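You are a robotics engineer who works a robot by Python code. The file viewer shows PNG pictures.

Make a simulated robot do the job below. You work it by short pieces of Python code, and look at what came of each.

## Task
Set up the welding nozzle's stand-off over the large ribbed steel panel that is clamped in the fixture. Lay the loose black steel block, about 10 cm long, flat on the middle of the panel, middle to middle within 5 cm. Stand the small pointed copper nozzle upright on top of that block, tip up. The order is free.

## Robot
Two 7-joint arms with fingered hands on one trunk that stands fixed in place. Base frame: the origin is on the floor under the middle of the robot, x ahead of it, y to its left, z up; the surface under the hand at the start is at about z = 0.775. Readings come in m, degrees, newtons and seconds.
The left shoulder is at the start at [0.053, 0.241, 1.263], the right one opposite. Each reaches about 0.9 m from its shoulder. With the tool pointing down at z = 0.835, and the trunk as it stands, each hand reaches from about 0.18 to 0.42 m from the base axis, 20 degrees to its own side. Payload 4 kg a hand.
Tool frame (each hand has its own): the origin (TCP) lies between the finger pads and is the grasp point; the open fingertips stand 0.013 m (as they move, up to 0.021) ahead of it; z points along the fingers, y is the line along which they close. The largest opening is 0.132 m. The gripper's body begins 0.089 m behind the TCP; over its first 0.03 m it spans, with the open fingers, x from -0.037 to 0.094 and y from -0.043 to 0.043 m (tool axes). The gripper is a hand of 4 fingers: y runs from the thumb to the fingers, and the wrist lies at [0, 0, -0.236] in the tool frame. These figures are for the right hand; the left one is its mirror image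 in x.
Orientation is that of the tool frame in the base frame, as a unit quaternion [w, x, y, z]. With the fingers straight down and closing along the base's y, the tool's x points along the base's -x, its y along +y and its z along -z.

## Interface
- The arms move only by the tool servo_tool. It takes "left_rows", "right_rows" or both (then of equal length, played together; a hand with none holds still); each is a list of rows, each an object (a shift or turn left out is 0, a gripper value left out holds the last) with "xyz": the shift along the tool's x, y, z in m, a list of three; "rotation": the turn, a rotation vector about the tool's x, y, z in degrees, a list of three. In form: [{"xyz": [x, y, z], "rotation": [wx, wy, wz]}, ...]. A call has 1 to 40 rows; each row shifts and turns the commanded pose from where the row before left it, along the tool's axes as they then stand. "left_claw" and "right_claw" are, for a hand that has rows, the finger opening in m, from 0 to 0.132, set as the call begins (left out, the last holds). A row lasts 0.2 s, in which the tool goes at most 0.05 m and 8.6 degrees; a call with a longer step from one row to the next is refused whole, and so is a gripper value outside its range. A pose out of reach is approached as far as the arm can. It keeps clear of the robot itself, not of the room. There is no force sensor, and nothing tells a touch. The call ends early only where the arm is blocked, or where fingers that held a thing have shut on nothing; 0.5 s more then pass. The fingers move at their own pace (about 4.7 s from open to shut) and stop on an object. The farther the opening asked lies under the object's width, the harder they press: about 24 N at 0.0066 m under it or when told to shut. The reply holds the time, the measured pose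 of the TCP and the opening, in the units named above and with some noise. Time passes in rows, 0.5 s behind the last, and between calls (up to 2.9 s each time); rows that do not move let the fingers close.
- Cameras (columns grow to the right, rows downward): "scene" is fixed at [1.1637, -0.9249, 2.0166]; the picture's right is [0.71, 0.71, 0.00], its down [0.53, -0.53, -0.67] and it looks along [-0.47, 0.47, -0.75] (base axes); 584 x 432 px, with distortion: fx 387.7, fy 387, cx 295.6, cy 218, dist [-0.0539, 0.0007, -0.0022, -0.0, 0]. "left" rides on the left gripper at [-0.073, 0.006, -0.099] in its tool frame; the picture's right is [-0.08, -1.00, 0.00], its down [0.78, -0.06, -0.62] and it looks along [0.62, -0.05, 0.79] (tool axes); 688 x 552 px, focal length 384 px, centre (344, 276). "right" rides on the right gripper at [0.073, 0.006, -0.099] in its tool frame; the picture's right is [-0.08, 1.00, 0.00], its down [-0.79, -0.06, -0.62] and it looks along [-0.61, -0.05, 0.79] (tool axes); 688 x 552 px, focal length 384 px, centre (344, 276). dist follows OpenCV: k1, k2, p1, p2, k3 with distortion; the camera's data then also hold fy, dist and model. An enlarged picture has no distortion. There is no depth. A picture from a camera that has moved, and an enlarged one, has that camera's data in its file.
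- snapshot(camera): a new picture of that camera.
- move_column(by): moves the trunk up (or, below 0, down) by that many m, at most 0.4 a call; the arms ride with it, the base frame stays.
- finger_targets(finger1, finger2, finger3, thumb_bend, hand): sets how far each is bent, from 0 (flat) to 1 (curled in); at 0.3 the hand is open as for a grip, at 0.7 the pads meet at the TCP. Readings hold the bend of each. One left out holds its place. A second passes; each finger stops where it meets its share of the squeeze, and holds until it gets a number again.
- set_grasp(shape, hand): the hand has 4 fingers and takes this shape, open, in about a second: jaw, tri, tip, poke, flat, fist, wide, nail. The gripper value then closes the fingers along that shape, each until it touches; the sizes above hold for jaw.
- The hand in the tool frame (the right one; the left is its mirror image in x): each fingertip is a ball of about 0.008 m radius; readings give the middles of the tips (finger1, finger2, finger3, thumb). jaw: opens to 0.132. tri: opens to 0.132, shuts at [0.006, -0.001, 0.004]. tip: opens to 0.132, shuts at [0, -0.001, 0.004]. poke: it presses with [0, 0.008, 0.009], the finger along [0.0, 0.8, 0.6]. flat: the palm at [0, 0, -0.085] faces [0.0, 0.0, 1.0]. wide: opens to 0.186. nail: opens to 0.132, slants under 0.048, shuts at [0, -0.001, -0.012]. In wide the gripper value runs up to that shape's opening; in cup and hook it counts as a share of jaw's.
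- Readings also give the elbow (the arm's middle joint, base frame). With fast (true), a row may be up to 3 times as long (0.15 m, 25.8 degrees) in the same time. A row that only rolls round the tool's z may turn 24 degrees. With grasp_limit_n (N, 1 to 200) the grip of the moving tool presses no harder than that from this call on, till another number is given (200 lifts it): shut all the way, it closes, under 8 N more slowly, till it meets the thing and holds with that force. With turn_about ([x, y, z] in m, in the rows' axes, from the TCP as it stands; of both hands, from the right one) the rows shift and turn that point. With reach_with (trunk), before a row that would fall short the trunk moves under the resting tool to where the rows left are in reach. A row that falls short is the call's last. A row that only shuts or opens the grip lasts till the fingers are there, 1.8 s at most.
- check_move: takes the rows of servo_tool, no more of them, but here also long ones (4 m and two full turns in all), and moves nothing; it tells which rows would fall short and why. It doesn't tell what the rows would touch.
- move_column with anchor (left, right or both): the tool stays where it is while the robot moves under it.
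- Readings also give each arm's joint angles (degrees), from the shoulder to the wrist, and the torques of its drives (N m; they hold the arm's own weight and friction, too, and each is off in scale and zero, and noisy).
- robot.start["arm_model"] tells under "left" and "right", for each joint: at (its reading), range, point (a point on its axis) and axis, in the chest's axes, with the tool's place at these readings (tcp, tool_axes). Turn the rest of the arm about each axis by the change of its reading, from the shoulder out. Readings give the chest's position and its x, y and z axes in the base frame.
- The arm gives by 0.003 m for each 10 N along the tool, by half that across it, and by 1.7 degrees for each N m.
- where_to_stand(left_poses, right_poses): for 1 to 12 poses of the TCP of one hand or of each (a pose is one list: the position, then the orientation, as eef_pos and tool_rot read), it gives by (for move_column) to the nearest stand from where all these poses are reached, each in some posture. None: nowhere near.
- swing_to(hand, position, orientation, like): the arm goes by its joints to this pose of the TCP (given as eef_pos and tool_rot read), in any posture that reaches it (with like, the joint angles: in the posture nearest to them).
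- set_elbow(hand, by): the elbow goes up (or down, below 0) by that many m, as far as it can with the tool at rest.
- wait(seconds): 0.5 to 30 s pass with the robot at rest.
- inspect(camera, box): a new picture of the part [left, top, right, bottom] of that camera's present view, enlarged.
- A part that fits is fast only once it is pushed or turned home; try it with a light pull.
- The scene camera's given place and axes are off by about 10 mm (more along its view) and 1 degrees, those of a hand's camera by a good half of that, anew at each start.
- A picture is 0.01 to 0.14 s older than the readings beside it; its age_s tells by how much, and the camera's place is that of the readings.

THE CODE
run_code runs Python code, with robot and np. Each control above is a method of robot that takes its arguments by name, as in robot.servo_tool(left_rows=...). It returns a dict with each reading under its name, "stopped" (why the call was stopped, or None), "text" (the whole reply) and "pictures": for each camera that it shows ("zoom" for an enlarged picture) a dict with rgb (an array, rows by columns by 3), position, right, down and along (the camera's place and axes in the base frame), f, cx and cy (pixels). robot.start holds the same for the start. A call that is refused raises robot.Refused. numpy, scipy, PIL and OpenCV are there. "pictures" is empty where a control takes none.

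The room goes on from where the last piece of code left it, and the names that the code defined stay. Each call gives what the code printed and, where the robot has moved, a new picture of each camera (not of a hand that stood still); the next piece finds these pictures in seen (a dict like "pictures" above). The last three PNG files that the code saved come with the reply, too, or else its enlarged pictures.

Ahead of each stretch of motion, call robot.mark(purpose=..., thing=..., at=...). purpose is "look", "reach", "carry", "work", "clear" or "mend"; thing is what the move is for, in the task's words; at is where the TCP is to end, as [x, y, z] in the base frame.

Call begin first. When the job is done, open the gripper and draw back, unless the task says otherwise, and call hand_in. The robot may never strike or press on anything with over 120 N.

Request:
begin()

```text
The code runs in /workdir/runs/start0.
time: 0.0
left_eef_pos: [0.4542, -0.0814, 1.1142]
left_tool_rot: [0.001, 0.0, 1.0, 0.001]
left_opening: 0.1317
left_shape: jaw
left_bend: [0.3, 0.3, 0.3, 0.3]
left_fingertips: [[-0.023, 0.0735, 0.0055], [0.0005, 0.0737, 0.0043], [0.0232, 0.0741, 0.0052], [0.0007, -0.0762, 0.0032]]
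left_joint angles: [122.1, -0.5, 67.4, 87.0, 124.2, 72.2, -14.3]
left_joint torques: [10.61, 2.77, 7.56, -4.1, 0.06, -0.08, 0.02]
left_elbow: [0.3531, 0.2103, 1.4317]
right_eef_pos: [0.3168, -0.4278, 1.0873]
right_tool_rot: [0.0, 0.0, 1.0, -0.001]
right_opening: 0.132
right_shape: jaw
right_bend: [0.3, 0.3, 0.3, 0.3]
right_fingertips: [[0.0224, 0.073, 0.0051], [-0.0004, 0.0737, 0.0055], [-0.0234, 0.0747, 0.0039], [-0.0005, -0.0749, 0.0043]]
right_joint angles: [140.1, -16.5, -56.3, 131.6, -122.6, 51.8, 1.2]
right_joint torques: [11.27, -0.95, -3.4, -2.7, -0.08, -0.07, -0.11]
right_elbow: [0.2826, -0.1701, 1.5072]
trunk travel left (down, up): [-0.275, 0.077]
chest position: [0.0326, 0.0, 1.263]
chest axes: [[0.9999, -0.0004, -0.0134], [0.0004, 1.0, 0.0], [0.0134, 0.0, 0.9999]]
at 0 s; pictures: scene, right, left
```

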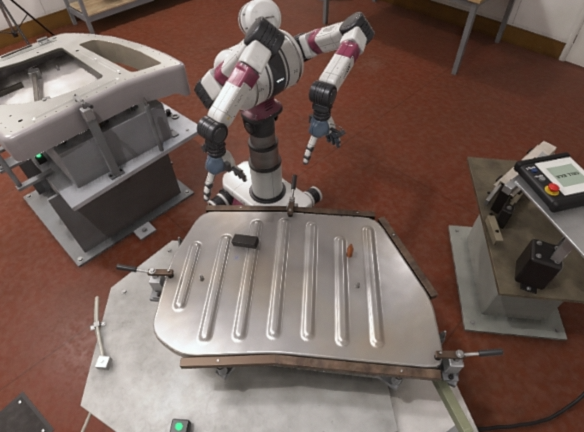

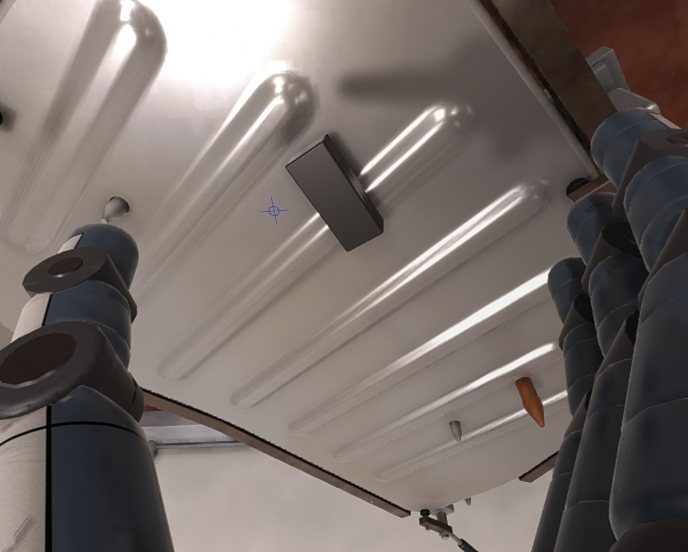

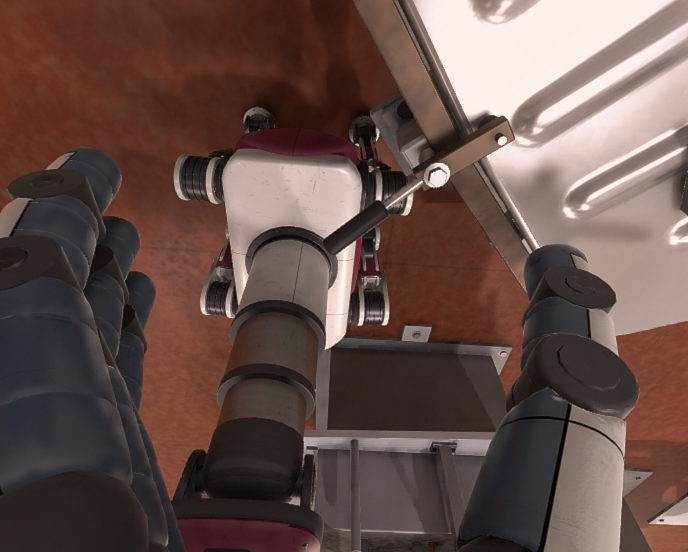

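```python
import numpy as np, cv2, json
from PIL import Image
S=robot.start
print(S.keys())
for k,p in S['pictures'].items():
    print(k,{a:(b if a!='rgb' else b.shape) for a,b in p.items()})
print(json.dumps(S['arm_model'],default=lambda o:np.asarray(o).tolist()))
z=robot.inspect(camera='scene',box=[130,170,470,420])
p=z['pictures']['zoom']; print({a:(b if a!='rgb' else b.shape) for a,b in p.items()})
Z0=p
```

```text
dict_keys(['stopped', 'text', 'time', 'left_eef_pos', 'left_tool_rot', 'left_opening', 'left_shape', 'left_bend', 'left_fingertips', 'left_joint angles', 'left_joint torques', 'left_elbow', 'right_eef_pos', 'right_tool_rot', 'right_opening', 'right_shape', 'right_bend', 'right_fingertips', 'right_joint angles', 'right_joint torques', 'right_elbow', 'trunk travel left (down, up)', 'chest position', 'chest axes', 'pictures', 'arm_model'])
scene {'position': array([ 1.1637, -0.9249,  2.0166]), 'right': array([0.7075, 0.7067, 0.    ]), 'down': array([ 0.5272, -0.5279, -0.6659]), 'along': array([-0.4706,  0.4711, -0.7461]), 'f': 387.7, 'cx': 295.6, 'cy': 218.0, 'fy': 387.0, 'dist': array([-0.0539,  0.0007, -0.0022, -0.    ,  0.    ]), 'model': 'radial', 'age_s': 0.043, 'rgb': (432, 584, 3)}
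right {'position': array([ 0.2421, -0.4203,  1.1867]), 'right': array([ 0.0784,  0.9969, -0.0012]), 'down': array([ 0.7861, -0.0611,  0.6151]), 'along': array([ 0.6131, -0.0493, -0.7885]), 'f': 383.6, 'cx': 344.0, 'cy': 276.0, 'age_s': 0.025, 'rgb': (552, 688, 3)}
left {'position': array([ 0.5279, -0.0754,  1.2128]), 'right': array([ 7.860e-02, -9.969e-01, -4.000e-04]), 'down': array([-0.7858, -0.0622,  0.6154]), 'along': array([-0.6135, -0.048 , -0.7883]), 'f': 383.6, 'cx': 344.0, 'cy': 276.0, 'age_s': 0.035, 'rgb': (552, 688, 3)}
{"left": {"at": [122.06, -0.5, 67.42, 87.04, 124.19, 72.2, -14.32], "range": [[-66.0, 170.0], [-23.0, 147.0], [-147.0, 147.0], [2.0, 144.0], [-164.0, 164.0], [-115.0, 115.0], [-172.0, 172.0]], "point": [[0.02, 0.1702, 0.0], [0.02, 0.2412, 0.0], [0.1073, 0.2403, 0.0547], [0.3168, 0.2101, 0.1721], [0.3667, 0.1178, 0.1582], [0.4185, -0.081, 0.0932], [0.4193, -0.081, 0.0382]], "axis": [[0.0, -1.0, 0.0], [-0.5308, 0.0, 0.8475], [-0.8474, 0.0087, -0.5308], [0.4929, 0.384, -0.7807], [-0.2405, 0.9225, 0.3018], [0.9687, 0.248, 0.0139], [-0.0144, 0.0004, 0.9999]], "slides": [false, false, false, false, false, false, false], "tcp": [0.4219, -0.081, -0.1432], "tool_axes": [[-0.9999, -0.0008, -0.0144], [-0.0008, 1.0, -0.0004], [0.0144, -0.0004, -0.9999]]}, "right": {"at": [140.09, -16.51, -56.33, 131.56, -122.62, 51.78, 1.16], "range": [[-66.0, 170.0], [-23.0, 147.0], [-147.0, 147.0], [2.0, 144.0], [-164.0, 164.0], [-115.0, 115.0], [-172.0, 172.0]], "point": [[0.02, -0.1702, 0.0], [0.02, -0.2412, 0.0], [0.0833, -0.212, 0.0757], [0.2487, -0.168, 0.2471], [0.2767, -0.2573, 0.1976], [0.2818, -0.4265, 0.0644], [0.2825, -0.4265, 0.0094]], "axis": [[0.0, -1.0, 0.0], [0.767, 0.0, -0.6416], [0.6152, 0.2841, 0.7354], [0.5373, 0.5315, -0.6548], [0.0235, -0.7855, -0.6184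], [0.9997, 0.0197, 0.013], [0.013, 0.0, -0.9999]], "slides": [false, false, false, false, false, false, false], "tcp": [0.2849, -0.4265, -0.1719], "tool_axes": [[-0.9999, 0.0005, -0.013], [0.0005, 1.0, 0.0], [0.013, 0.0, -0.9999]]}}
{'position': array([ 1.1637, -0.9249,  2.0166]), 'right': array([0.7075, 0.7067, 0.    ]), 'down': array([ 0.5272, -0.5279, -0.6659]), 'along': array([-0.4706,  0.4711, -0.7461]), 'f': 646.8, 'cx': 284.1, 'cy': 84.1, 'age_s': 0.043, 'rgb': (436, 584, 3)}
at 0 s; pictures: 002_zoom.png
```

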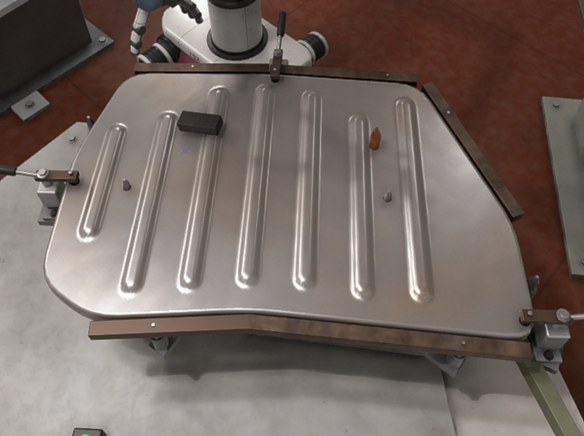

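```python
def zoom(cam,box,name=None):
    p=robot.inspect(camera=cam,box=box)['pictures']['zoom']
    if name: Image.fromarray(p['rgb']).save(name)
    return p
Zb=zoom('scene',[215,215,275,265],'zb.png')
Zn=zoom('scene',[320,228,380,278],'zn.png')
Rb=zoom('right',[260,115,420,265],'rb.png')
for p in (Zb,Zn,Rb): print({a:(b if a!='rgb' else b.shape) for a,b in p.items()})
```

```text
{'position': array([ 1.1637, -0.9249,  2.0166]), 'right': array([0.7075, 0.7067, 0.    ]), 'down': array([ 0.5272, -0.5279, -0.6659]), 'along': array([-0.4706,  0.4711, -0.7461]), 'f': 3363.3, 'cx': 732.1, 'cy': 26.1, 'age_s': 0.043, 'rgb': (436, 584, 3)}
{'position': array([ 1.1637, -0.9249,  2.0166]), 'right': array([0.7075, 0.7067, 0.    ]), 'down': array([ 0.5272, -0.5279, -0.6659]), 'along': array([-0.4706,  0.4711, -0.7461]), 'f': 3351.8, 'cx': -179.9, 'cy': -86.5, 'age_s': 0.043, 'rgb': (436, 584, 3)}
{'position': array([ 0.2421, -0.4203,  1.1867]), 'right': array([ 0.0784,  0.9969, -0.0012]), 'down': array([ 0.7861, -0.0611,  0.6151]), 'along': array([ 0.6131, -0.0493, -0.7885]), 'f': 1411.6, 'cx': 358.7, 'cy': 592.5, 'age_s': 0.025, 'rgb': (552, 688, 3)}
at 0 s; pictures: zb.png, zn.png, rb.png
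```

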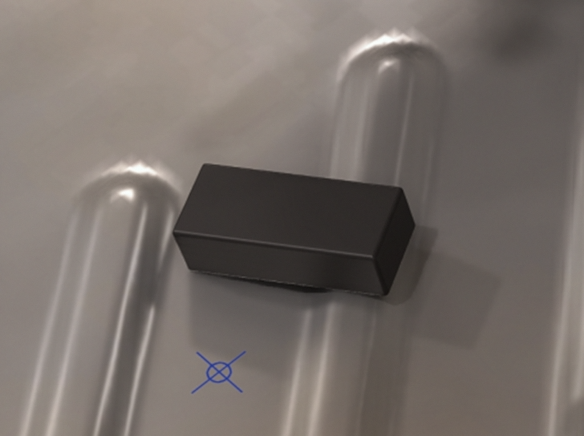

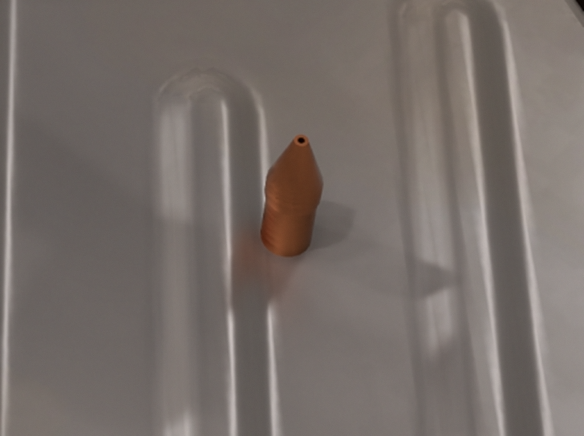

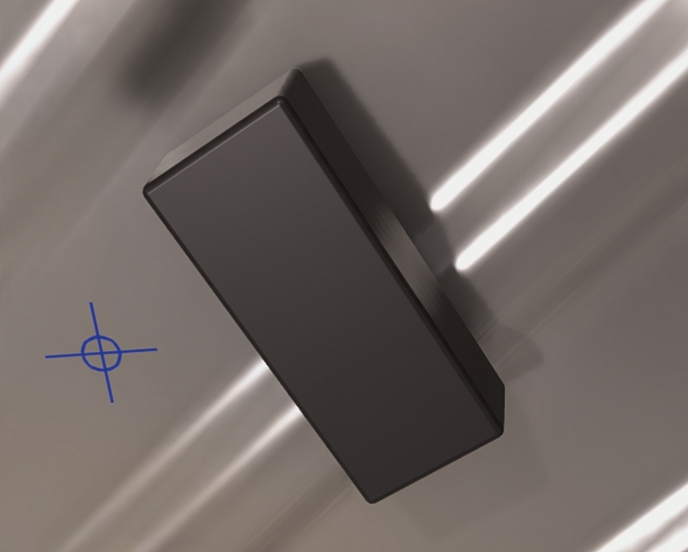

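```python
def ray(p,u,v):
    x=(u-p['cx'])/p['f']; y=(v-p['cy'])/p.get('fy',p['f'])
    if 'dist' in p:
        K=np.array([[p['f'],0,p['cx']],[0,p.get('fy',p['f']),p['cy']],[0,0,1]])
        x,y=cv2.undistortPoints(np.array([[[u,v]]],float),K,np.array(p['dist'])).ravel()
    d=x*np.array(p['right'])+y*np.array(p['down'])+np.array(p['along'])
    return np.array(p['position']),d/np.linalg.norm(d)
def onz(p,u,v,z):
    o,d=ray(p,u,v); return o+d*(z-o[2])/d[2]
def proj(p,P):
    q=np.array(P)-p['position']; x=q@p['right'];y=q@p['down'];z=q@p['along']
    x/=z;y/=z
    if 'dist' in p:
        k1,k2,p1,p2,k3=p['dist']; r2=x*x+y*y; s=1+k1*r2+k2*r2*r2+k3*r2**3
        x,y=x*s+2*p1*x*y+p2*(r2+2*x*x), y*s+p1*(r2+2*y*y)+2*p2*x*y
    return np.array([p['cx']+p['f']*x,p['cy']+p.get('fy',p['f'])*y])
def tri(obs):
    A=np.zeros((3,3));b=np.zeros(3);rs=[ray(*o) for o in obs]
    for o,d in rs:
        M=np.eye(3)-np.outer(d,d);A+=M;b+=M@o
    P=np.linalg.solve(A,b)
    return P,[float(np.linalg.norm(np.cross(P-o,d))) for o,d in rs]
np.set_printoptions(precision=4,suppress=True)
print('cross',tri([(Zb,219,372),(Rb,101,353)]))
print('cross on 0.775',onz(Zb,219,372,.775),onz(Rb,101,353,.775))
# top corners
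for a,b in [((173,233),(144,190)),((204,164),(282,96)),((402,187),(503,433)),((375,257),(371,503))]:
    print(tri([(Zb,*a),(Rb,*b)]))
Rn=zoom('right',[480,360,580,440],'rn.png')
print({a:(b if a!='rgb' else b.shape) for a,b in Rn.items()})
Rall=zoom('right',[120,250,600,552],'rall.png')
Lb=zoom('left',[440,0,688,340],'lb.png')
```

```text
cross (array([ 0.416 , -0.4938,  0.8608]), [0.008208379492544559, 0.008208379492544552])
cross on 0.775 [ 0.3645 -0.4539  0.775 ] [ 0.4568 -0.5222  0.775 ]
(array([ 0.3628, -0.4708,  0.8874]), [0.007472851394295484, 0.007472851394295293])
(array([ 0.3441, -0.4381,  0.8887]), [0.007349249249679056, 0.007349249249678976])
(array([ 0.4236, -0.3929,  0.8999]), [0.00804112950389046, 0.008041129503890571])
(array([ 0.4424, -0.4254,  0.8987]), [0.00846407579665578, 0.008464075796655736])
{'position': array([ 0.2421, -0.4203,  1.1867]), 'right': array([ 0.0784,  0.9969, -0.0012]), 'down': array([ 0.7861, -0.0611,  0.6151]), 'along': array([ 0.6131, -0.0493, -0.7885]), 'f': 2639.0, 'cx': -935.7, 'cy': -577.1, 'age_s': 0.025, 'rgb': (552, 688, 3)}
at 0 s; pictures: rn.png, rall.png, lb.png
```

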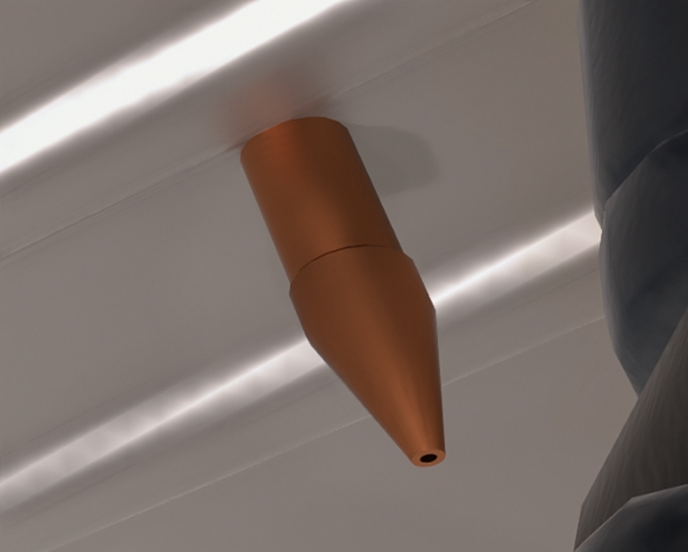

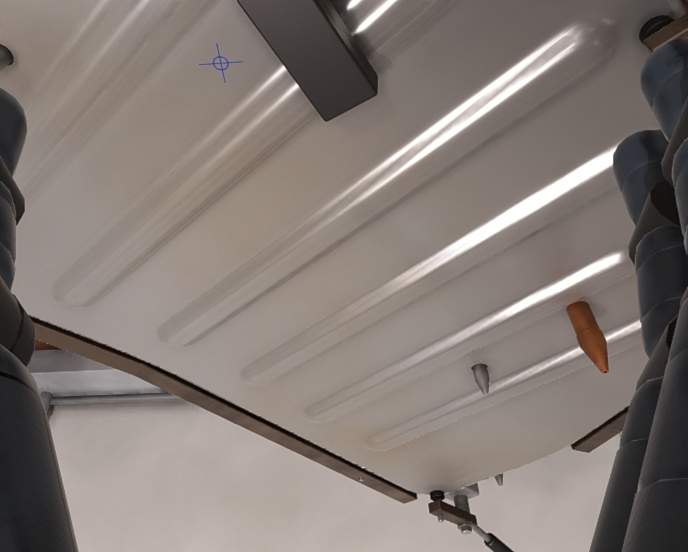

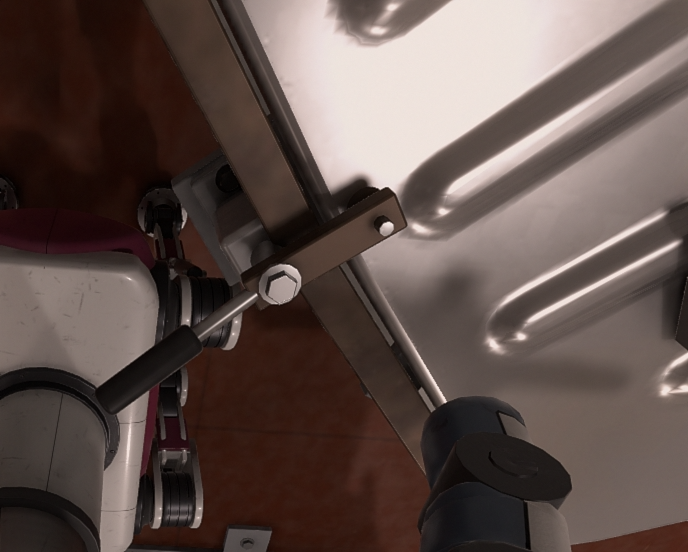

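```python
print('nozzle tip',tri([(Zn,301,141),(Rn,429,458)]))
print('nozzle base',tri([(Zn,286,238),(Rn,295,145)]))
from scipy.spatial.transform import Rotation as Rot
def Rq(q): return Rot.from_quat([q[1],q[2],q[3],q[0]]).as_matrix()
def tips(r,h): return np.array(r[h+'_eef_pos'])+np.array(r[h+'_fingertips'])@Rq(r[h+'_tool_rot']).T
def draw(p,pts,name,col=(0,255,0),s=1):
    im=np.ascontiguousarray(p['rgb']).copy()
    if s!=1: im=cv2.resize(im,None,fx=s,fy=s,interpolation=cv2.INTER_CUBIC)
    for P in pts:
        u,v=proj(p,P); u=(u+.5)*s-.5; v=(v+.5)*s-.5
        cv2.circle(im,(int(round(u)),int(round(v))),2,col,-1)
    Image.fromarray(im).save(name)
Zr=zoom('scene',[190,145,265,210]); Zl=zoom('scene',[285,110,360,175])
draw(Zr,tips(S,'right'),'a.png'); draw(Zl,tips(S,'left'),'b.png')
print([proj(Zr,P) for P in tips(S,'right')]); print([proj(Zl,P) for P in tips(S,'left')])
draw(S['pictures']['right'],tips(S,'right'),'c.png')
```

```text
nozzle tip (array([ 0.7076, -0.1979,  0.927 ]), [0.009942567659765098, 0.009942567659765197])
nozzle base (array([ 0.7071, -0.197 ,  0.8586]), [0.010488261892908766, 0.010488261892908957])
[array([348.8096, 232.0769]), array([377.3768, 252.7675]), array([406.6872, 270.8852]), array([147.0569, 394.7572])]
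[array([404.3718, 287.7023]), array([372.7847, 267.0792]), array([342.7083, 250.2092]), array([186.6882, 391.1557])]
at 0 s; pictures: a.png, b.png, c.png
```

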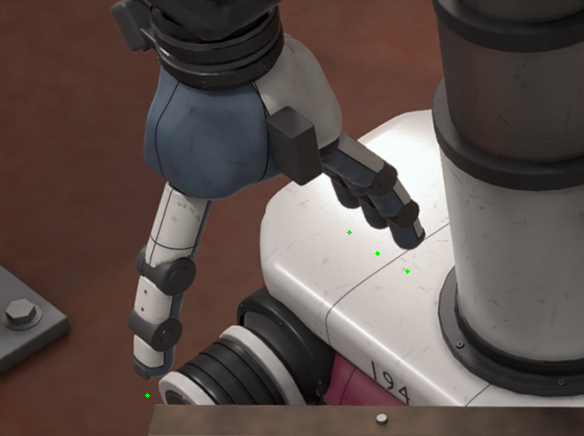

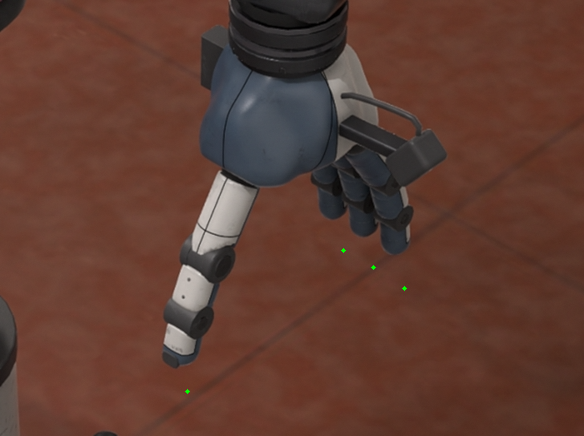

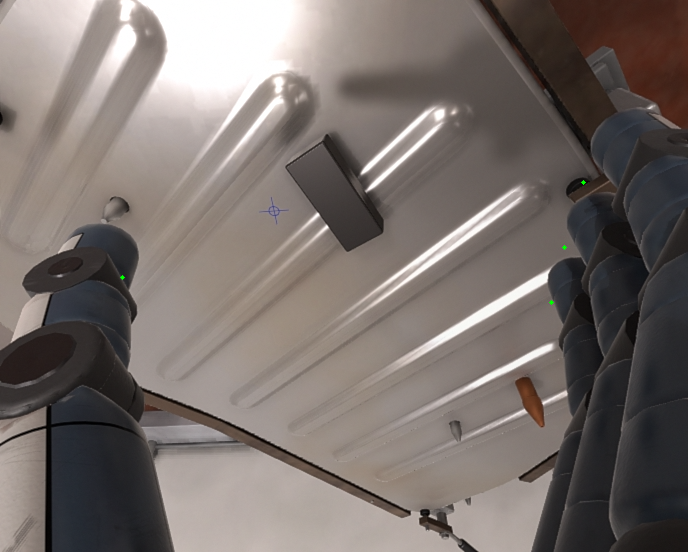

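```python
Zc=zoom('scene',[262,170,322,225],'a.png')
Zp1=zoom('scene',[140,255,215,310],'b.png')
Zp2=zoom('scene',[330,265,390,310],'c.png')
```

```text
at 0 s; pictures: a.png, b.png, c.png
```

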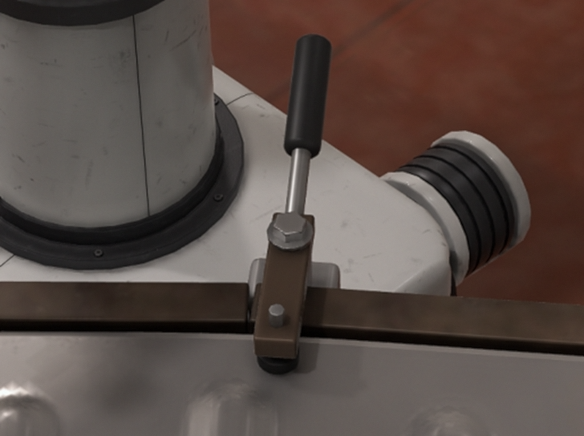

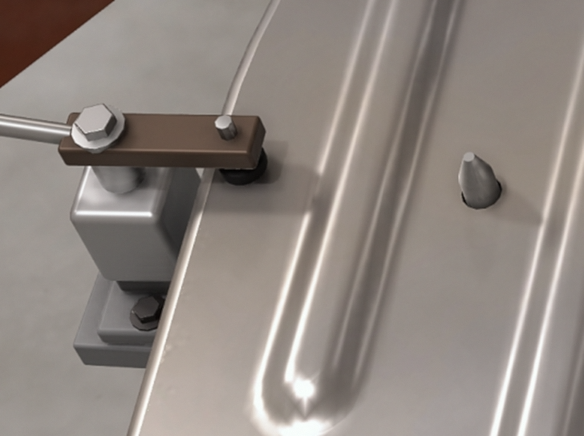

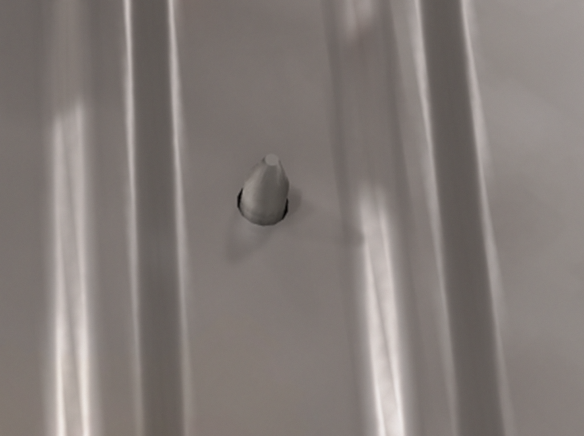

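```python
Rp1=zoom('right',[40,180,190,300],'a.png')
Rp2=zoom('right',[370,410,520,540],'b.png')
Rf=zoom('right',[470,90,688,320],'c.png')
```

```text
at 0 s; pictures: a.png, b.png, c.png
```

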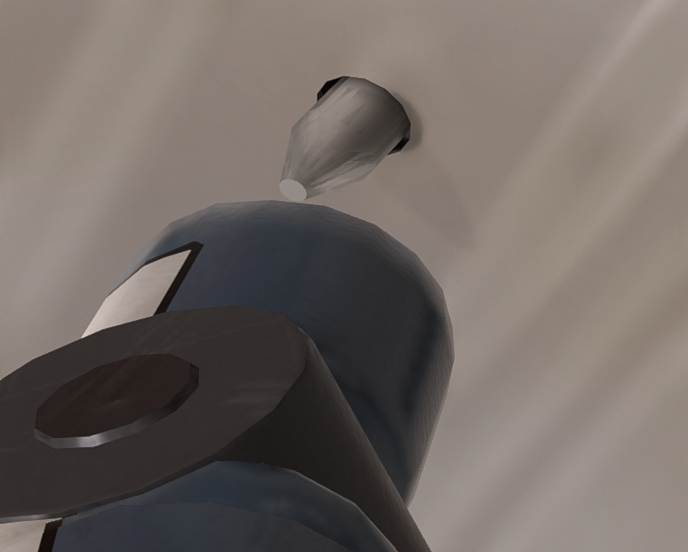

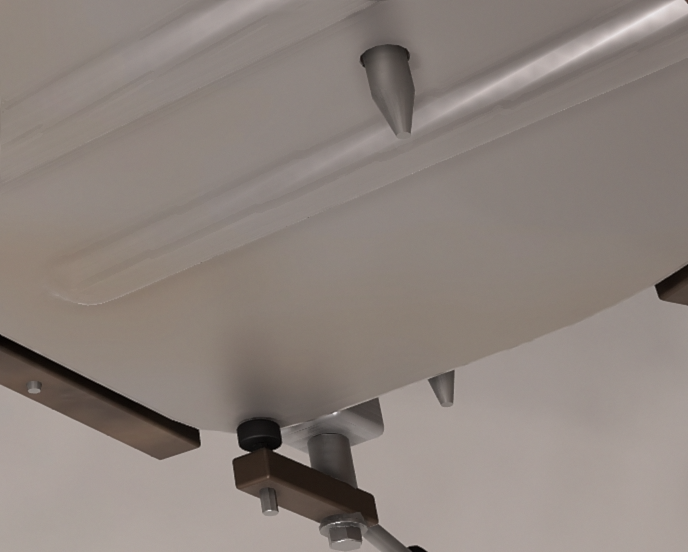

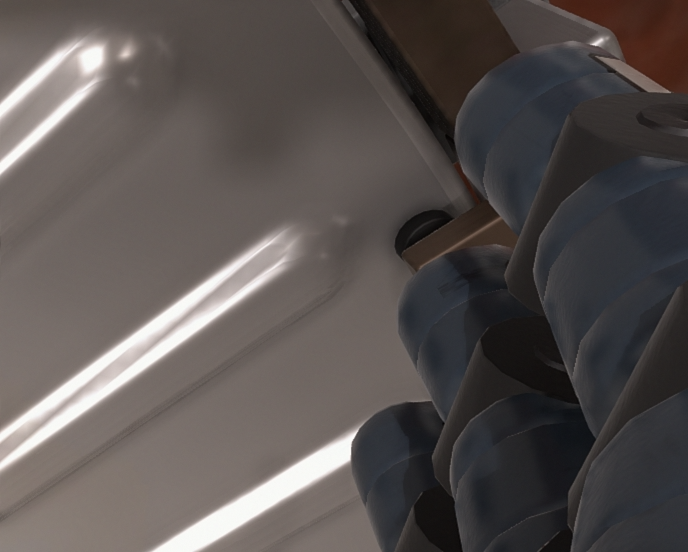

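```python
Zc2=zoom('scene',[385,330,470,395],'a.png')
Lf=zoom('left',[0,130,240,330],'b.png')
Lc=zoom('left',[400,100,540,210],'c.png')
```

```text
at 0 s; pictures: a.png, b.png, c.png
```

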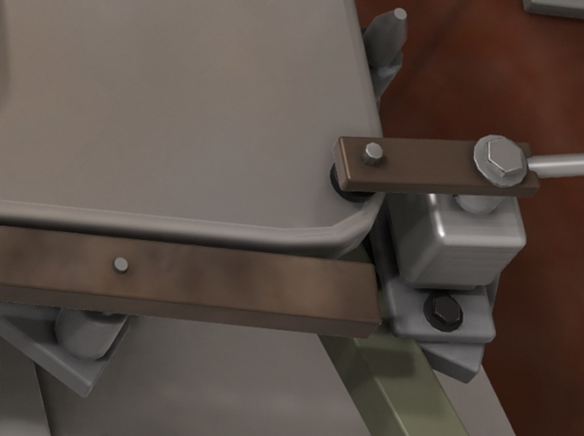

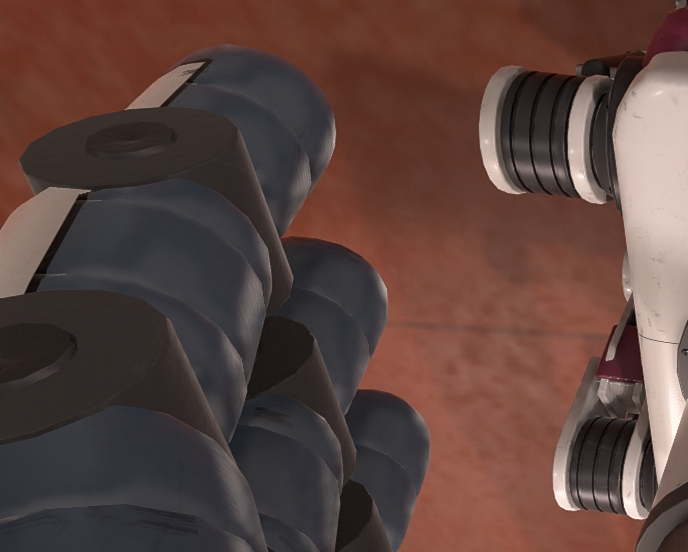

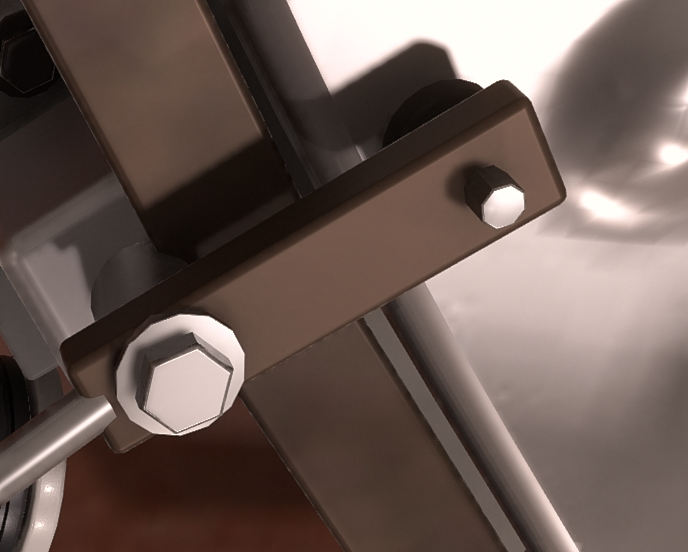

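```python
from scipy.optimize import least_squares
CAM={'scene':np.zeros(6),'right':np.zeros(6),'left':np.zeros(6)}
def fix(p,c,par=None):
    d=CAM[c] if par is None else par
    A=np.array([p['right'],p['down'],p['along']]).T
    U,_,Vt=np.linalg.svd(A);A=U@Vt
    B=A@Rot.from_rotvec(d[3:]).as_matrix()
    q=dict(p);q['position']=np.array(p['position'])+A@d[:3];q['right'],q['down'],q['along']=B.T
    return q
OBS={ # name: [(cam,pic,u,v,sigma_px)]
'cross':[('scene',Zb,219,372,1.5),('right',Rb,101,353,1.5)],
'b0':[('scene',Zb,174,233,2),('right',Rb,146,190,2.5)],
'b1':[('scene',Zb,205,165,2),('right',Rb,282,98,2.5)],
'b2':[('scene',Zb,401,188,2),('right',Rb,501,432,2.5)],
'b3':[('scene',Zb,375,257,2),('right',Rb,371,501,2.5)],
'ntip':[('scene',Zn,301,141,1.5),('right',Rn,429,458,2.5)],
'pin1':[('scene',Zp1,469,157,1.5),('right',Rp1,293,189,2)],
'pin2':[('scene',Zp2,271,160,1.5),('right',Rp2,404,135,2)],
'pin1b':[('scene',Zp1,481,193,2.5),('right',Rp1,364,118,5)],
'pin2b':[('scene',Zp2,263,203,2.5),('right',Rp2,385,57,3)],
'pin3':[('scene',Zc2,400,14,1.5),('right',Rp2,447,404,2)],
'c2s':[('scene',Zc2,374,151,1.5),('right',Rp2,270,513,2)],
'c2h':[('scene',Zc2,505,157,2),('right',Rp2,346,544,2)],
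'rs':[('scene',Zc2,121,264,1.5),('right',Rp2,34,390,2)],
'c1s':[('scene',Zc,277,310,1.5),('left',Lc,503,206,2)],
'c1h':[('scene',Zc,290,224,2),('left',Lc,187,389,2)],
'c1e':[('scene',Zc,294,339,3),('left',Lc,525,97,5)],
'c1f':[('scene',Zc,255,337,3),('left',Lc,565,197,5)],
}
KN=[] # known points (cam,pic,u,v,sigma_m,P)
tr,tl=tips(S,'right'),tips(S,'left')
for uv,P in zip([(346,195),(375,215),(407,235),(157,360)],tr): KN.append(('scene',Zr,*uv,.002,P))
for uv,P in zip([(395,240),(363,223),(332,206),(183,351)],tl): KN.append(('scene',Zl,*uv,.002,P))
for uv,P in zip([(535,122),(465,310),(410,458)],tr): KN.append(('right',Rf,*uv,.002,P))
KN.append(('right',Rp1,320,335,.002,tr[3]))
for uv,P in zip([(250,128),(318,305),(372,447)],tl): KN.append(('left',Lf,*uv,.002,P))
KN.append(('left',S['pictures']['left'],553,272,.002,tl[3]))
PT={}
def ba(verbose=True):
    names=list(OBS); cams=['scene','right','left']
    x0=np.concatenate([CAM[c] for c in cams]+[tri([(fix(p,c),u,v) for c,p,u,v,s in OBS[n]])[0] for n in names])
    def res(x):
        cp={c:x[6*i:6*i+6] for i,c in enumerate(cams)}; r=[]; cache={}
        def F(p,c):
            if id(p) not in cache: cache[id(p)]=fix(p,c,cp[c])
            return cache[id(p)]
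        for c in cams:
            k=1 if c=='scene' else .6
            r+=list(cp[c]/(k*np.array([.007,.007,.014,.012,.012,.012])))
        for i,n in enumerate(names):
            P=x[18+3*i:21+3*i]
            for c,p,u,v,s in OBS[n]: r+=list((proj(F(p,c),P)-[u,v])/s)
        for c,p,u,v,s,P in KN:
            q=F(p,c); dep=(P-q['position'])@q['along']
            r+=list((proj(q,P)-[u,v])*dep/q['f']/s)
        return np.array(r)
    o=least_squares(res,x0,x_scale=.01,loss='soft_l1',f_scale=2)
    cov=np.linalg.inv(o.jac.T@o.jac); sd=np.sqrt(np.diag(cov))
    for i,c in enumerate(cams):
        CAM[c]=o.x[6*i:6*i+6]
        if verbose: print(c,CAM[c][:3]*1000,np.degrees(CAM[c][3:]))
    for i,n in enumerate(names):
        PT[n]=o.x[18+3*i:21+3*i]
        if verbose: print(n,PT[n],sd[18+3*i:21+3*i],[np.round(proj(fix(p,c),PT[n])-[u,v],1).tolist() for c,p,u,v,s in OBS[n]])
    print('cost',o.cost, 'known',np.round(o.fun[-2*len(KN):],1))
ba()
def ortho(p,z,x0=.1,x1=1.2,y0=-.9,y1=.2,res=.00125):
    xs=np.arange(x0,x1,res);ys=np.arange(y1,y0,-res)
    X,Y=np.meshgrid(xs,ys);P=np.stack([X,Y,np.full_like(X,z)],-1)-p['position']
    d=P@p['along'];u=p['cx']+p['f']*(P@p['right'])/d;v=p['cy']+p['f']*(P@p['down'])/d
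    return cv2.remap(np.ascontiguousarray(p['rgb']),u.astype('f4'),v.astype('f4'),cv2.INTER_CUBIC)
im=ortho(fix(Z0,'scene'),PT['cross'][2])
Image.fromarray(im).save('a.png')
```

```text
scene [ -1.6267   3.4697 -17.8658] [-0.8588  0.0457  0.9504]
right [-1.591   6.9157 12.3988] [-0.3031  0.098  -0.119 ]
left [ 2.5988  1.8337 -3.8405] [-0.122   0.041   0.1157]
cross [ 0.4304 -0.5048  0.8495] [0.0016 0.0015 0.0021] [[-0.2, 0.1], [0.1, 0.1]]
b0 [ 0.3767 -0.4806  0.8754] [0.0015 0.0014 0.0021] [[-0.1, 0.0], [0.0, 0.0]]
b1 [ 0.3581 -0.4476  0.8764] [0.0014 0.0013 0.0021] [[-0.3, 0.1], [0.2, 0.1]]
b2 [ 0.438  -0.4026  0.8891] [0.0014 0.0013 0.002 ] [[-0.1, 0.0], [0.1, 0.0]]
b3 [ 0.4568 -0.4352  0.8879] [0.0015 0.0014 0.002 ] [[-1.2, 0.6], [1.2, 0.4]]
ntip [ 0.7241 -0.2066  0.9169] [0.0017 0.0022 0.0029] [[0.4, -0.6], [-0.7, -0.2]]
pin1 [ 0.4133 -0.6524  0.8792] [0.0017 0.0018 0.002 ] [[0.1, 0.0], [-0.1, -0.0]]
pin2 [ 0.8272 -0.2909  0.8783] [0.002  0.0025 0.0035] [[0.2, -0.3], [-0.6, -0.2]]
pin1b [ 0.4136 -0.6528  0.849 ] [0.002  0.002  0.0024] [[0.7, 0.0], [-1.1, -0.4]]
pin2b [ 0.8273 -0.2905  0.8479] [0.0021 0.0026 0.0038] [[-0.2, 0.2], [0.4, 0.1]]
pin3 [ 1.1406 -0.2292  0.8496] [0.0028 0.004  0.0056] [[-0.1, 0.1], [0.3, 0.1]]
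c2s [ 1.1676 -0.3196  0.8854] [0.0029 0.0039 0.0056] [[-0.2, 0.2], [0.4, 0.1]]
c2h [ 1.2131 -0.2793  0.8851] [0.0031 0.0042 0.0059] [[0.0, -0.1], [-0.1, -0.0]]
rs [ 1.11   -0.4304  0.8494] [0.0029 0.0034 0.0054] [[-0.1, 0.1], [0.3, 0.1]]
c1s [ 0.4295 -0.2206  0.8907] [0.0017 0.0015 0.0025] [[-0.3, -0.2], [-0.0, -0.2]]
c1h [ 0.3924 -0.1739  0.8909] [0.0019 0.0015 0.0028] [[-0.4, -0.3], [-0.0, -0.2]]
c1e [ 0.4447 -0.2226  0.8813] [0.0019 0.0017 0.0031] [[2.0, 1.2], [0.5, 2.0]]
c1f [ 0.4288 -0.2353  0.8813] [0.002  0.0017 0.0031] [[0.6, 0.4], [0.2, 0.7]]
cost 9.956940840867118 known [ 1.   0.3  0.9  0.3  0.2 -0.4 -0.8  0.  -0.1  0.6  0.1 -0.2  0.3 -0.
 -0.5 -0.7 -0.6  0.2 -0.3 -0.1  0.6  0.2 -1.  -0.   0.5 -0.4 -0.1  0.3
 -0.4  0.1  0.3 -0. ]
at 0 s; pictures: a.png
```

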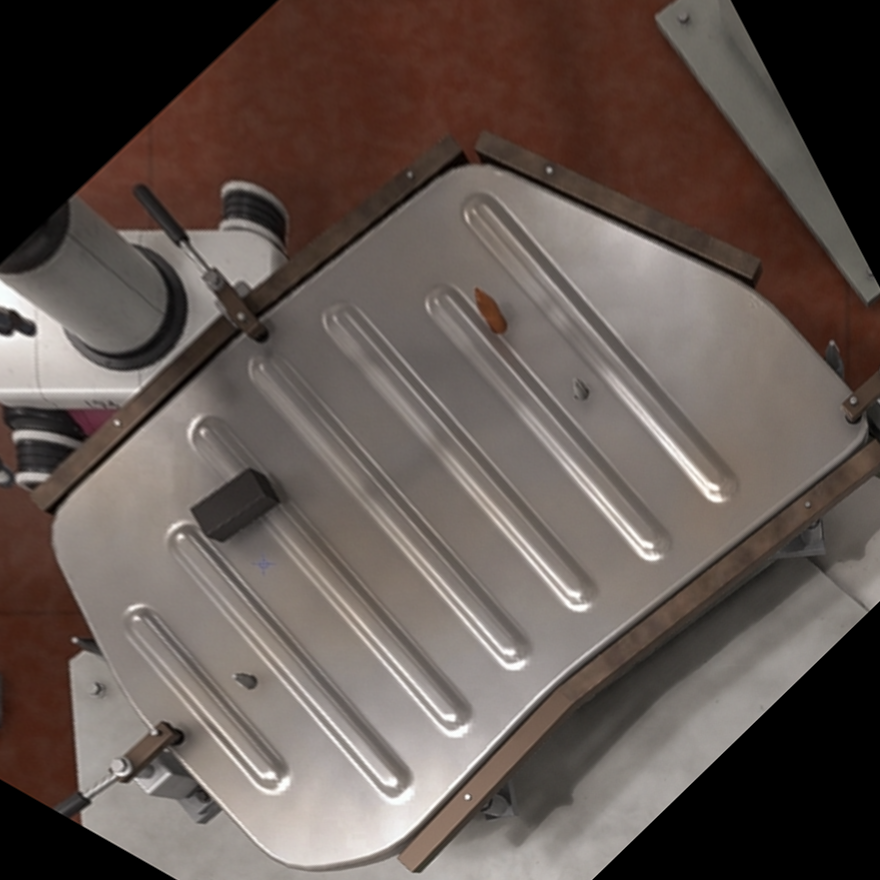

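```python
out=np.array([(52,535),(58,512),(75,492),(160,415),(255,332),(350,255),(445,178),(470,166),(500,168),(620,228),(745,285),(775,308),(820,365),(862,420),(866,435),(855,450),(720,555),(570,665),(540,695),(470,775),(405,843),(380,860),(330,870),(290,866),(262,850),(215,795),(140,722),(110,675),(80,615),(57,565)],float)
W=np.c_[.1+out[:,0]*.00125,.2-out[:,1]*.00125]
m=cv2.moments(W.astype('f4'));print('centroid',m['m10']/m['m00'],m['m01']/m['m00'],m['m00'])
ang=np.radians(41.7);ea=np.array([np.cos(ang),np.sin(ang)]);er=np.array([np.sin(ang),-np.cos(ang)])
a=W@ea;r=W@er;print(a.min(),a.max(),r.min(),r.max());c=ea*(a.min()+a.max())/2+er*(r.min()+r.max())/2;print('bbox centre',c)
print('aabb',(W.min(0)+W.max(0))/2, 'minrect',cv2.minAreaRect(W.astype('f4')))
Zm=zoom('scene',[225,215,385,345])
def ortho2(p,z,c,half=.25,res=.000625):
    t=np.arange(-half,half,res);A,Rr=np.meshgrid(t,t)
    XY=c+A[...,None]*ea+Rr[...,None]*er
    P=np.concatenate([XY,np.full(A.shape+(1,),z)],-1)-p['position']
    d=P@p['along'];u=p['cx']+p['f']*(P@p['right'])/d;v=p['cy']+p['f']*(P@p['down'])/d
    return cv2.remap(np.ascontiguousarray(p['rgb']),u.astype('f4'),v.astype('f4'),cv2.INTER_CUBIC)
C0=c.copy()
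im=ortho2(fix(Zm,'scene'),.849,C0);cv2.circle(im,(400,400),80,(0,255,0),1);cv2.circle(im,(400,400),2,(0,255,0),-1)
cen=np.array([m['m10']/m['m00'],m['m01']/m['m00']]);cv2.circle(im,(int(400+(cen-C0)@ea/.000625),int(400+(cen-C0)@er/.000625)),3,(255,0,0),-1)
Image.fromarray(im).save('a.png')
im=ortho2(fix(Z0,'scene'),.849,C0,.6,.0015);cv2.circle(im,(400,400),33,(0,255,0),1)
Image.fromarray(im).save('b.png')
im=ortho2(fix(Rall,'right'),.849,C0);cv2.circle(im,(400,400),80,(0,255,0),1);Image.fromarray(im).save('c.png')
```

```text
centroid 0.6408828466015749 -0.43074819888774357 0.5040179741524978
-0.2619988240162058 0.6749019417064553 0.4375600269997768 1.0481443180807388
bbox centre [ 0.6483 -0.4173]
aabb [ 0.6738 -0.4475] minrect ((0.6478147506713867, -0.41620004177093506), (0.9382593631744385, 0.60444176197052), 41.13179016113281)
at 0 s; pictures: a.png, b.png, c.png
```

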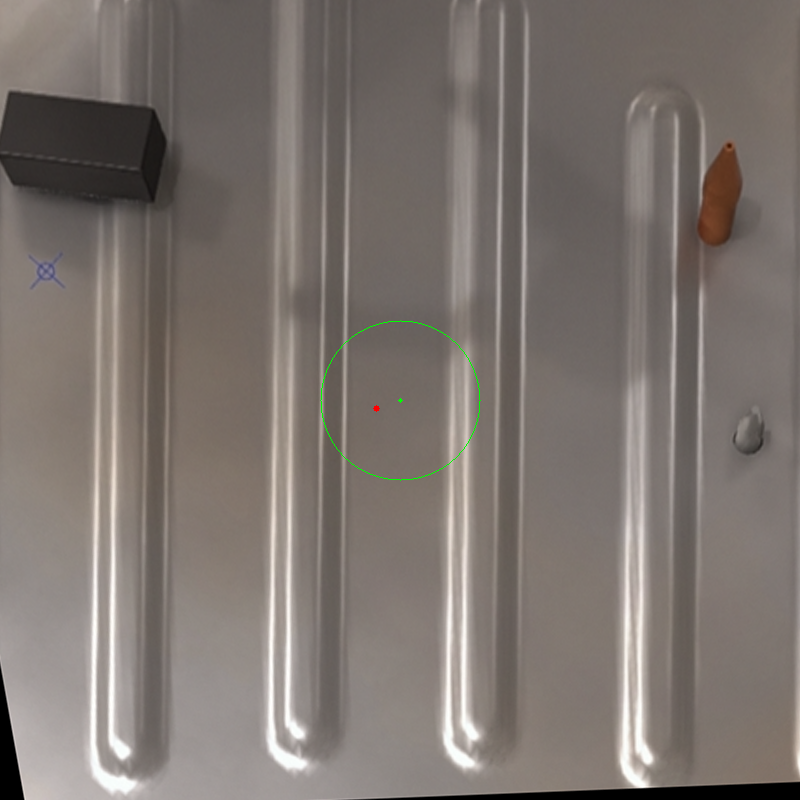

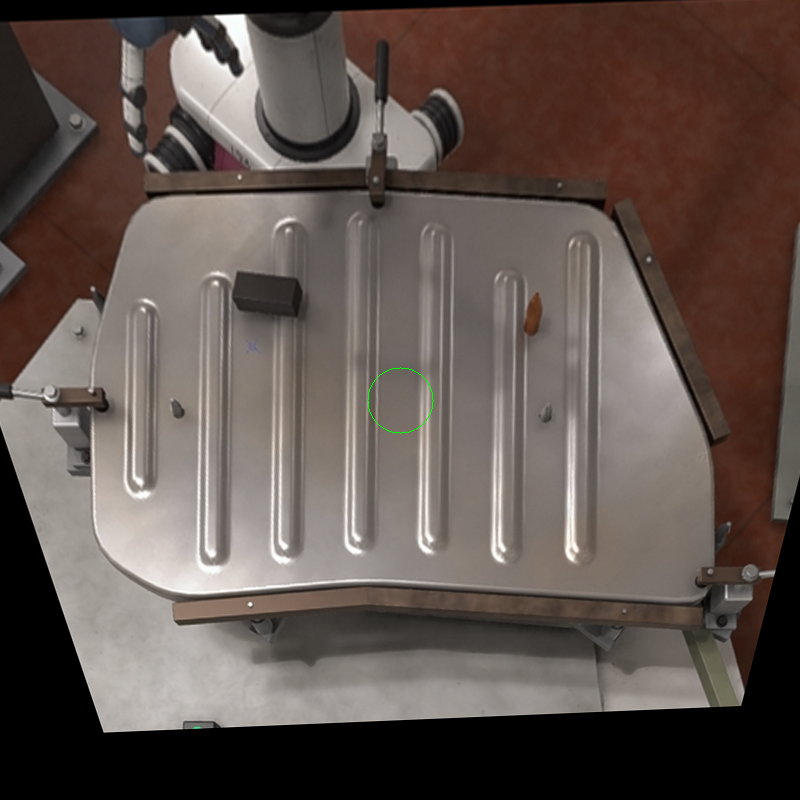

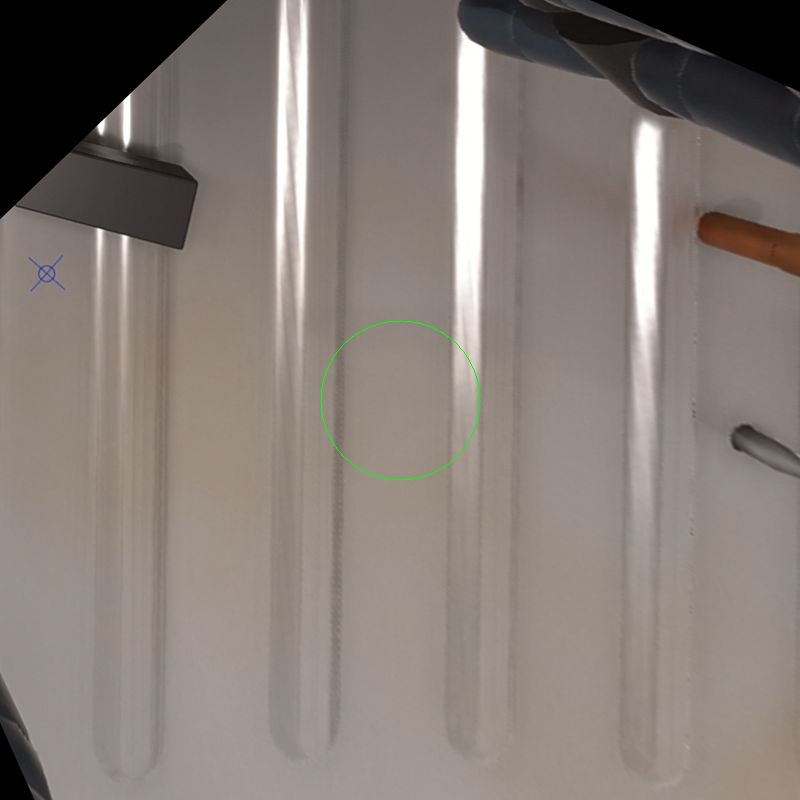

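```python
ang=np.radians(41.0);ea=np.array([np.cos(ang),np.sin(ang)]);er=np.array([np.sin(ang),-np.cos(ang)])
def boxpts(x,sg): return x[:3]+Rot.from_euler('ZYX',x[3:6]).as_matrix()@(np.array(sg)*x[6:9]/2)
BO=[('scene',Zb,173,233,(-1,-1,1)),('scene',Zb,204,163,(-1,1,1)),('scene',Zb,402,187,(1,1,1)),('scene',Zb,375,257,(1,-1,1)),
('scene',Zb,189,270,(-1,-1,-1)),('scene',Zb,386,296,(1,-1,-1)),('scene',Zb,416,224,(1,1,-1)),
('right',Rb,142,190,(-1,-1,1)),('right',Rb,282,96,(-1,1,1)),('right',Rb,504,434,(1,1,1)),('right',Rb,371,505,(1,-1,1)),('right',Rb,297,67,(-1,1,-1)),('right',Rb,505,387,(1,1,-1))]
def fitbox(BO,x0):
    o=least_squares(lambda x:np.concatenate([proj(fix(p,c),boxpts(x,sg))-[u,v] for c,p,u,v,sg in BO]),x0,x_scale=.01)
    print(o.x[:3],np.degrees(o.x[3:6]),o.x[6:],np.round(o.fun,1));return o.x
BX=fitbox(BO,np.array([.41,-.44,.87,.5,-.13,0,.095,.04,.028]))
def toolR(yaw,tilt):
    # yaw: heading (deg) of the tool's -x; tilt: fingers lean outward along that heading
    return Rot.from_euler('ZY',[yaw,-tilt],degrees=True).as_matrix()@np.diag([-1.,1,-1])
def quat(R):
    q=Rot.from_matrix(R).as_quat();return [float(q[3]),float(q[0]),float(q[1]),float(q[2])]
CMD=[np.array(S['right_eef_pos']),Rq(S['right_tool_rot'])]
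def rows_from(poses,start=None):
    p,R=start or CMD;rows=[]
    for q,Q in poses:
        rows.append({'xyz':(R.T@(q-p)).tolist(),'rotation':np.degrees(Rot.from_matrix(R.T@Q).as_rotvec()).tolist()});p,R=q,Q
    return rows
for th in (0,8):
    g=np.array([.408,-.441,.884]);Rg=toolR(29.5,7.8+th);Rp=toolR(-49,th);pl=np.array([.647,-.418,.879])
    Rn_=toolR(0,22);Rn2=toolR(-20,22)
    seq=[(g-Rg[:,2]*.08,Rg),(g,Rg),(g+[0,0,.06],Rg),(pl+[0,0,.06],Rp),(pl,Rp),(pl+[0,0,.08],Rp),(np.array([.69,-.207,.97]),Rn_),(np.array([.722,-.207,.889]),Rn_),(np.array([.722,-.207,.95]),Rn_),(np.array([.645,-.417,.95]),Rn2),(np.array([.645,-.417,.917]),Rn2)]
    print(th,robot.check_move(right_rows=rows_from(seq))['text'])
    print(robot.where_to_stand(right_poses=[list(map(float,p))+quat(R) for p,R in seq])['text'])
```

```text
[ 0.4087 -0.4405  0.8696] [29.492  -7.6109  1.3741] [0.0937 0.0387 0.0267] [-0.9 -0.4 -0.7  0.1  0.3 -0.3 -1.1  0.8 -0.5 -0.1  1.8 -0.5 -0.4  0.7
  0.5  0.6 -0.4 -0.4  0.  -0.6 -0.1 -0.1  0.9  0.4 -0.1  0.4]
0 every row is in reach
right fingertips at the last pose, as now bent (base frame): [[0.651, -0.339, 0.904], [0.671, -0.347, 0.913], [0.691, -0.354, 0.921], [0.62, -0.487, 0.913]]
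by: -0.2
8 every row is in reach
right fingertips at the last pose, as now bent (base frame): [[0.651, -0.339, 0.904], [0.671, -0.347, 0.913], [0.691, -0.354, 0.921], [0.62, -0.486, 0.913]]
by: -0.2
at 0 s; pictures: scene
```

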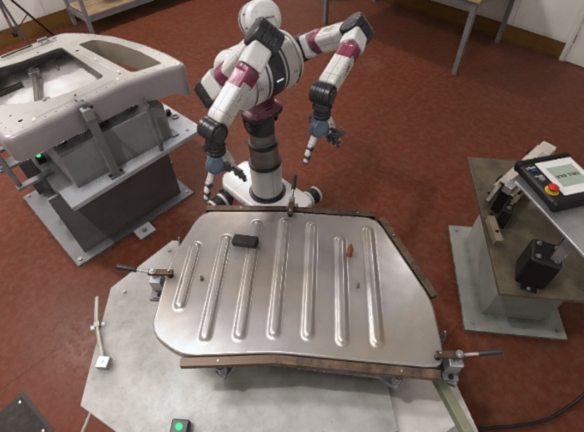

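```python
from scipy.spatial.transform import Slerp
def ease(t,a=.3):
    # trapezoid speed profile
    v=1/(1-a)
    return np.where(t<a,v*t*t/(2*a),np.where(t>1-a,1-v*(1-t)**2/(2*a),v*(t-a/2)))
def bez(P,s):
    P=[np.array(p,float) for p in P]
    while len(P)>1: P=[(1-s)*a+s*b for a,b in zip(P,P[1:])]
    return P[0]
def path(p1,R1,n,via=(),r0=0,r1=1,start=None):
    p0,R0=start or CMD;ctrl=[p0,*via,p1]
    ss=np.linspace(0,1,400);pts=np.array([bez(ctrl,s) for s in ss]);L=np.r_[0,np.cumsum(np.linalg.norm(np.diff(pts,axis=0),axis=1))]+1e-9*ss
    sl=Slerp([0,1],Rot.from_matrix([R0,R1]));out=[]
    for e in ease(np.arange(1,n+1)/n):
        s=np.interp(e*L[-1],L,ss);w=float(np.clip((e-r0)/(r1-r0),0,1))
        out.append((bez(ctrl,s),sl(w).as_matrix()))
    return out
def stats(poses):
    rows=rows_from(poses);return max(np.linalg.norm(r['xyz']) for r in rows),max(np.linalg.norm(r['rotation']) for r in rows)
def show(r):
    print('t',r['time'],'stopped',r['stopped']);print('pos',r['right_eef_pos'],'cmd',CMD[0],'rot err',np.degrees(Rot.from_matrix(Rq(r['right_tool_rot'])@CMD[1].T).as_rotvec()))
    for k in ('right_opening','right_shape','right_bend','right_fingertips','right_joint angles','right_joint torques','right_elbow','chest position','left_eef_pos'): print(k,r.get(k))
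def go(poses,**kw):
    global LAST
    r=robot.servo_tool(right_rows=rows_from(poses),**kw);CMD[0],CMD[1]=poses[-1];LAST=r;show(r)
    if r['stopped']: print(r['text'])
    return r
TH=6
Rblk=Rot.from_euler('ZYX',[BX[3],BX[4],0]).as_matrix()
Rg=toolR(29.5,7.6+TH)
G=BX[:3]+Rblk[:,2]*.003-Rg[:,2]*.012
pre=G-Rg[:,2]*.065
P=path(pre,Rg,9,via=[pre-Rg[:,2]*.06]);print(stats(P),G)
robot.mark(purpose='reach',thing='black steel block',at=G.tolist())
r=go(P,right_claw=.072);print(r['pictures'].keys())
```

```text
(np.float64(0.025832841013280778), np.float64(5.148138620666511)) [ 0.4059 -0.442   0.8842]
t 2.3 stopped None
pos [0.3908, -0.4472, 0.9475] cmd [ 0.3926 -0.4496  0.9474] rot err [0.2558 0.2407 0.1805]
right_opening 0.0702
right_shape jaw
right_bend [0.49, 0.49, 0.49, 0.49]
right_fingertips [[0.0233, 0.0435, 0.005], [0.0, 0.0434, 0.0051], [-0.0234, 0.0427, 0.0048], [-0.0001, -0.0447, 0.0026]]
right_joint angles [134.9, 16.6, -34.5, 120.3, -104.3, 27.3, -47.1]
right_joint torques [12.98, -4.9, -0.66, -1.34, 0.1, 0.0, -0.09]
right_elbow [0.3037, -0.3552, 1.4727]
chest position [0.0327, 0.0001, 1.2628]
left_eef_pos [0.4543, -0.0813, 1.1142]
dict_keys([])
at 2 s; pictures: scene, right
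```

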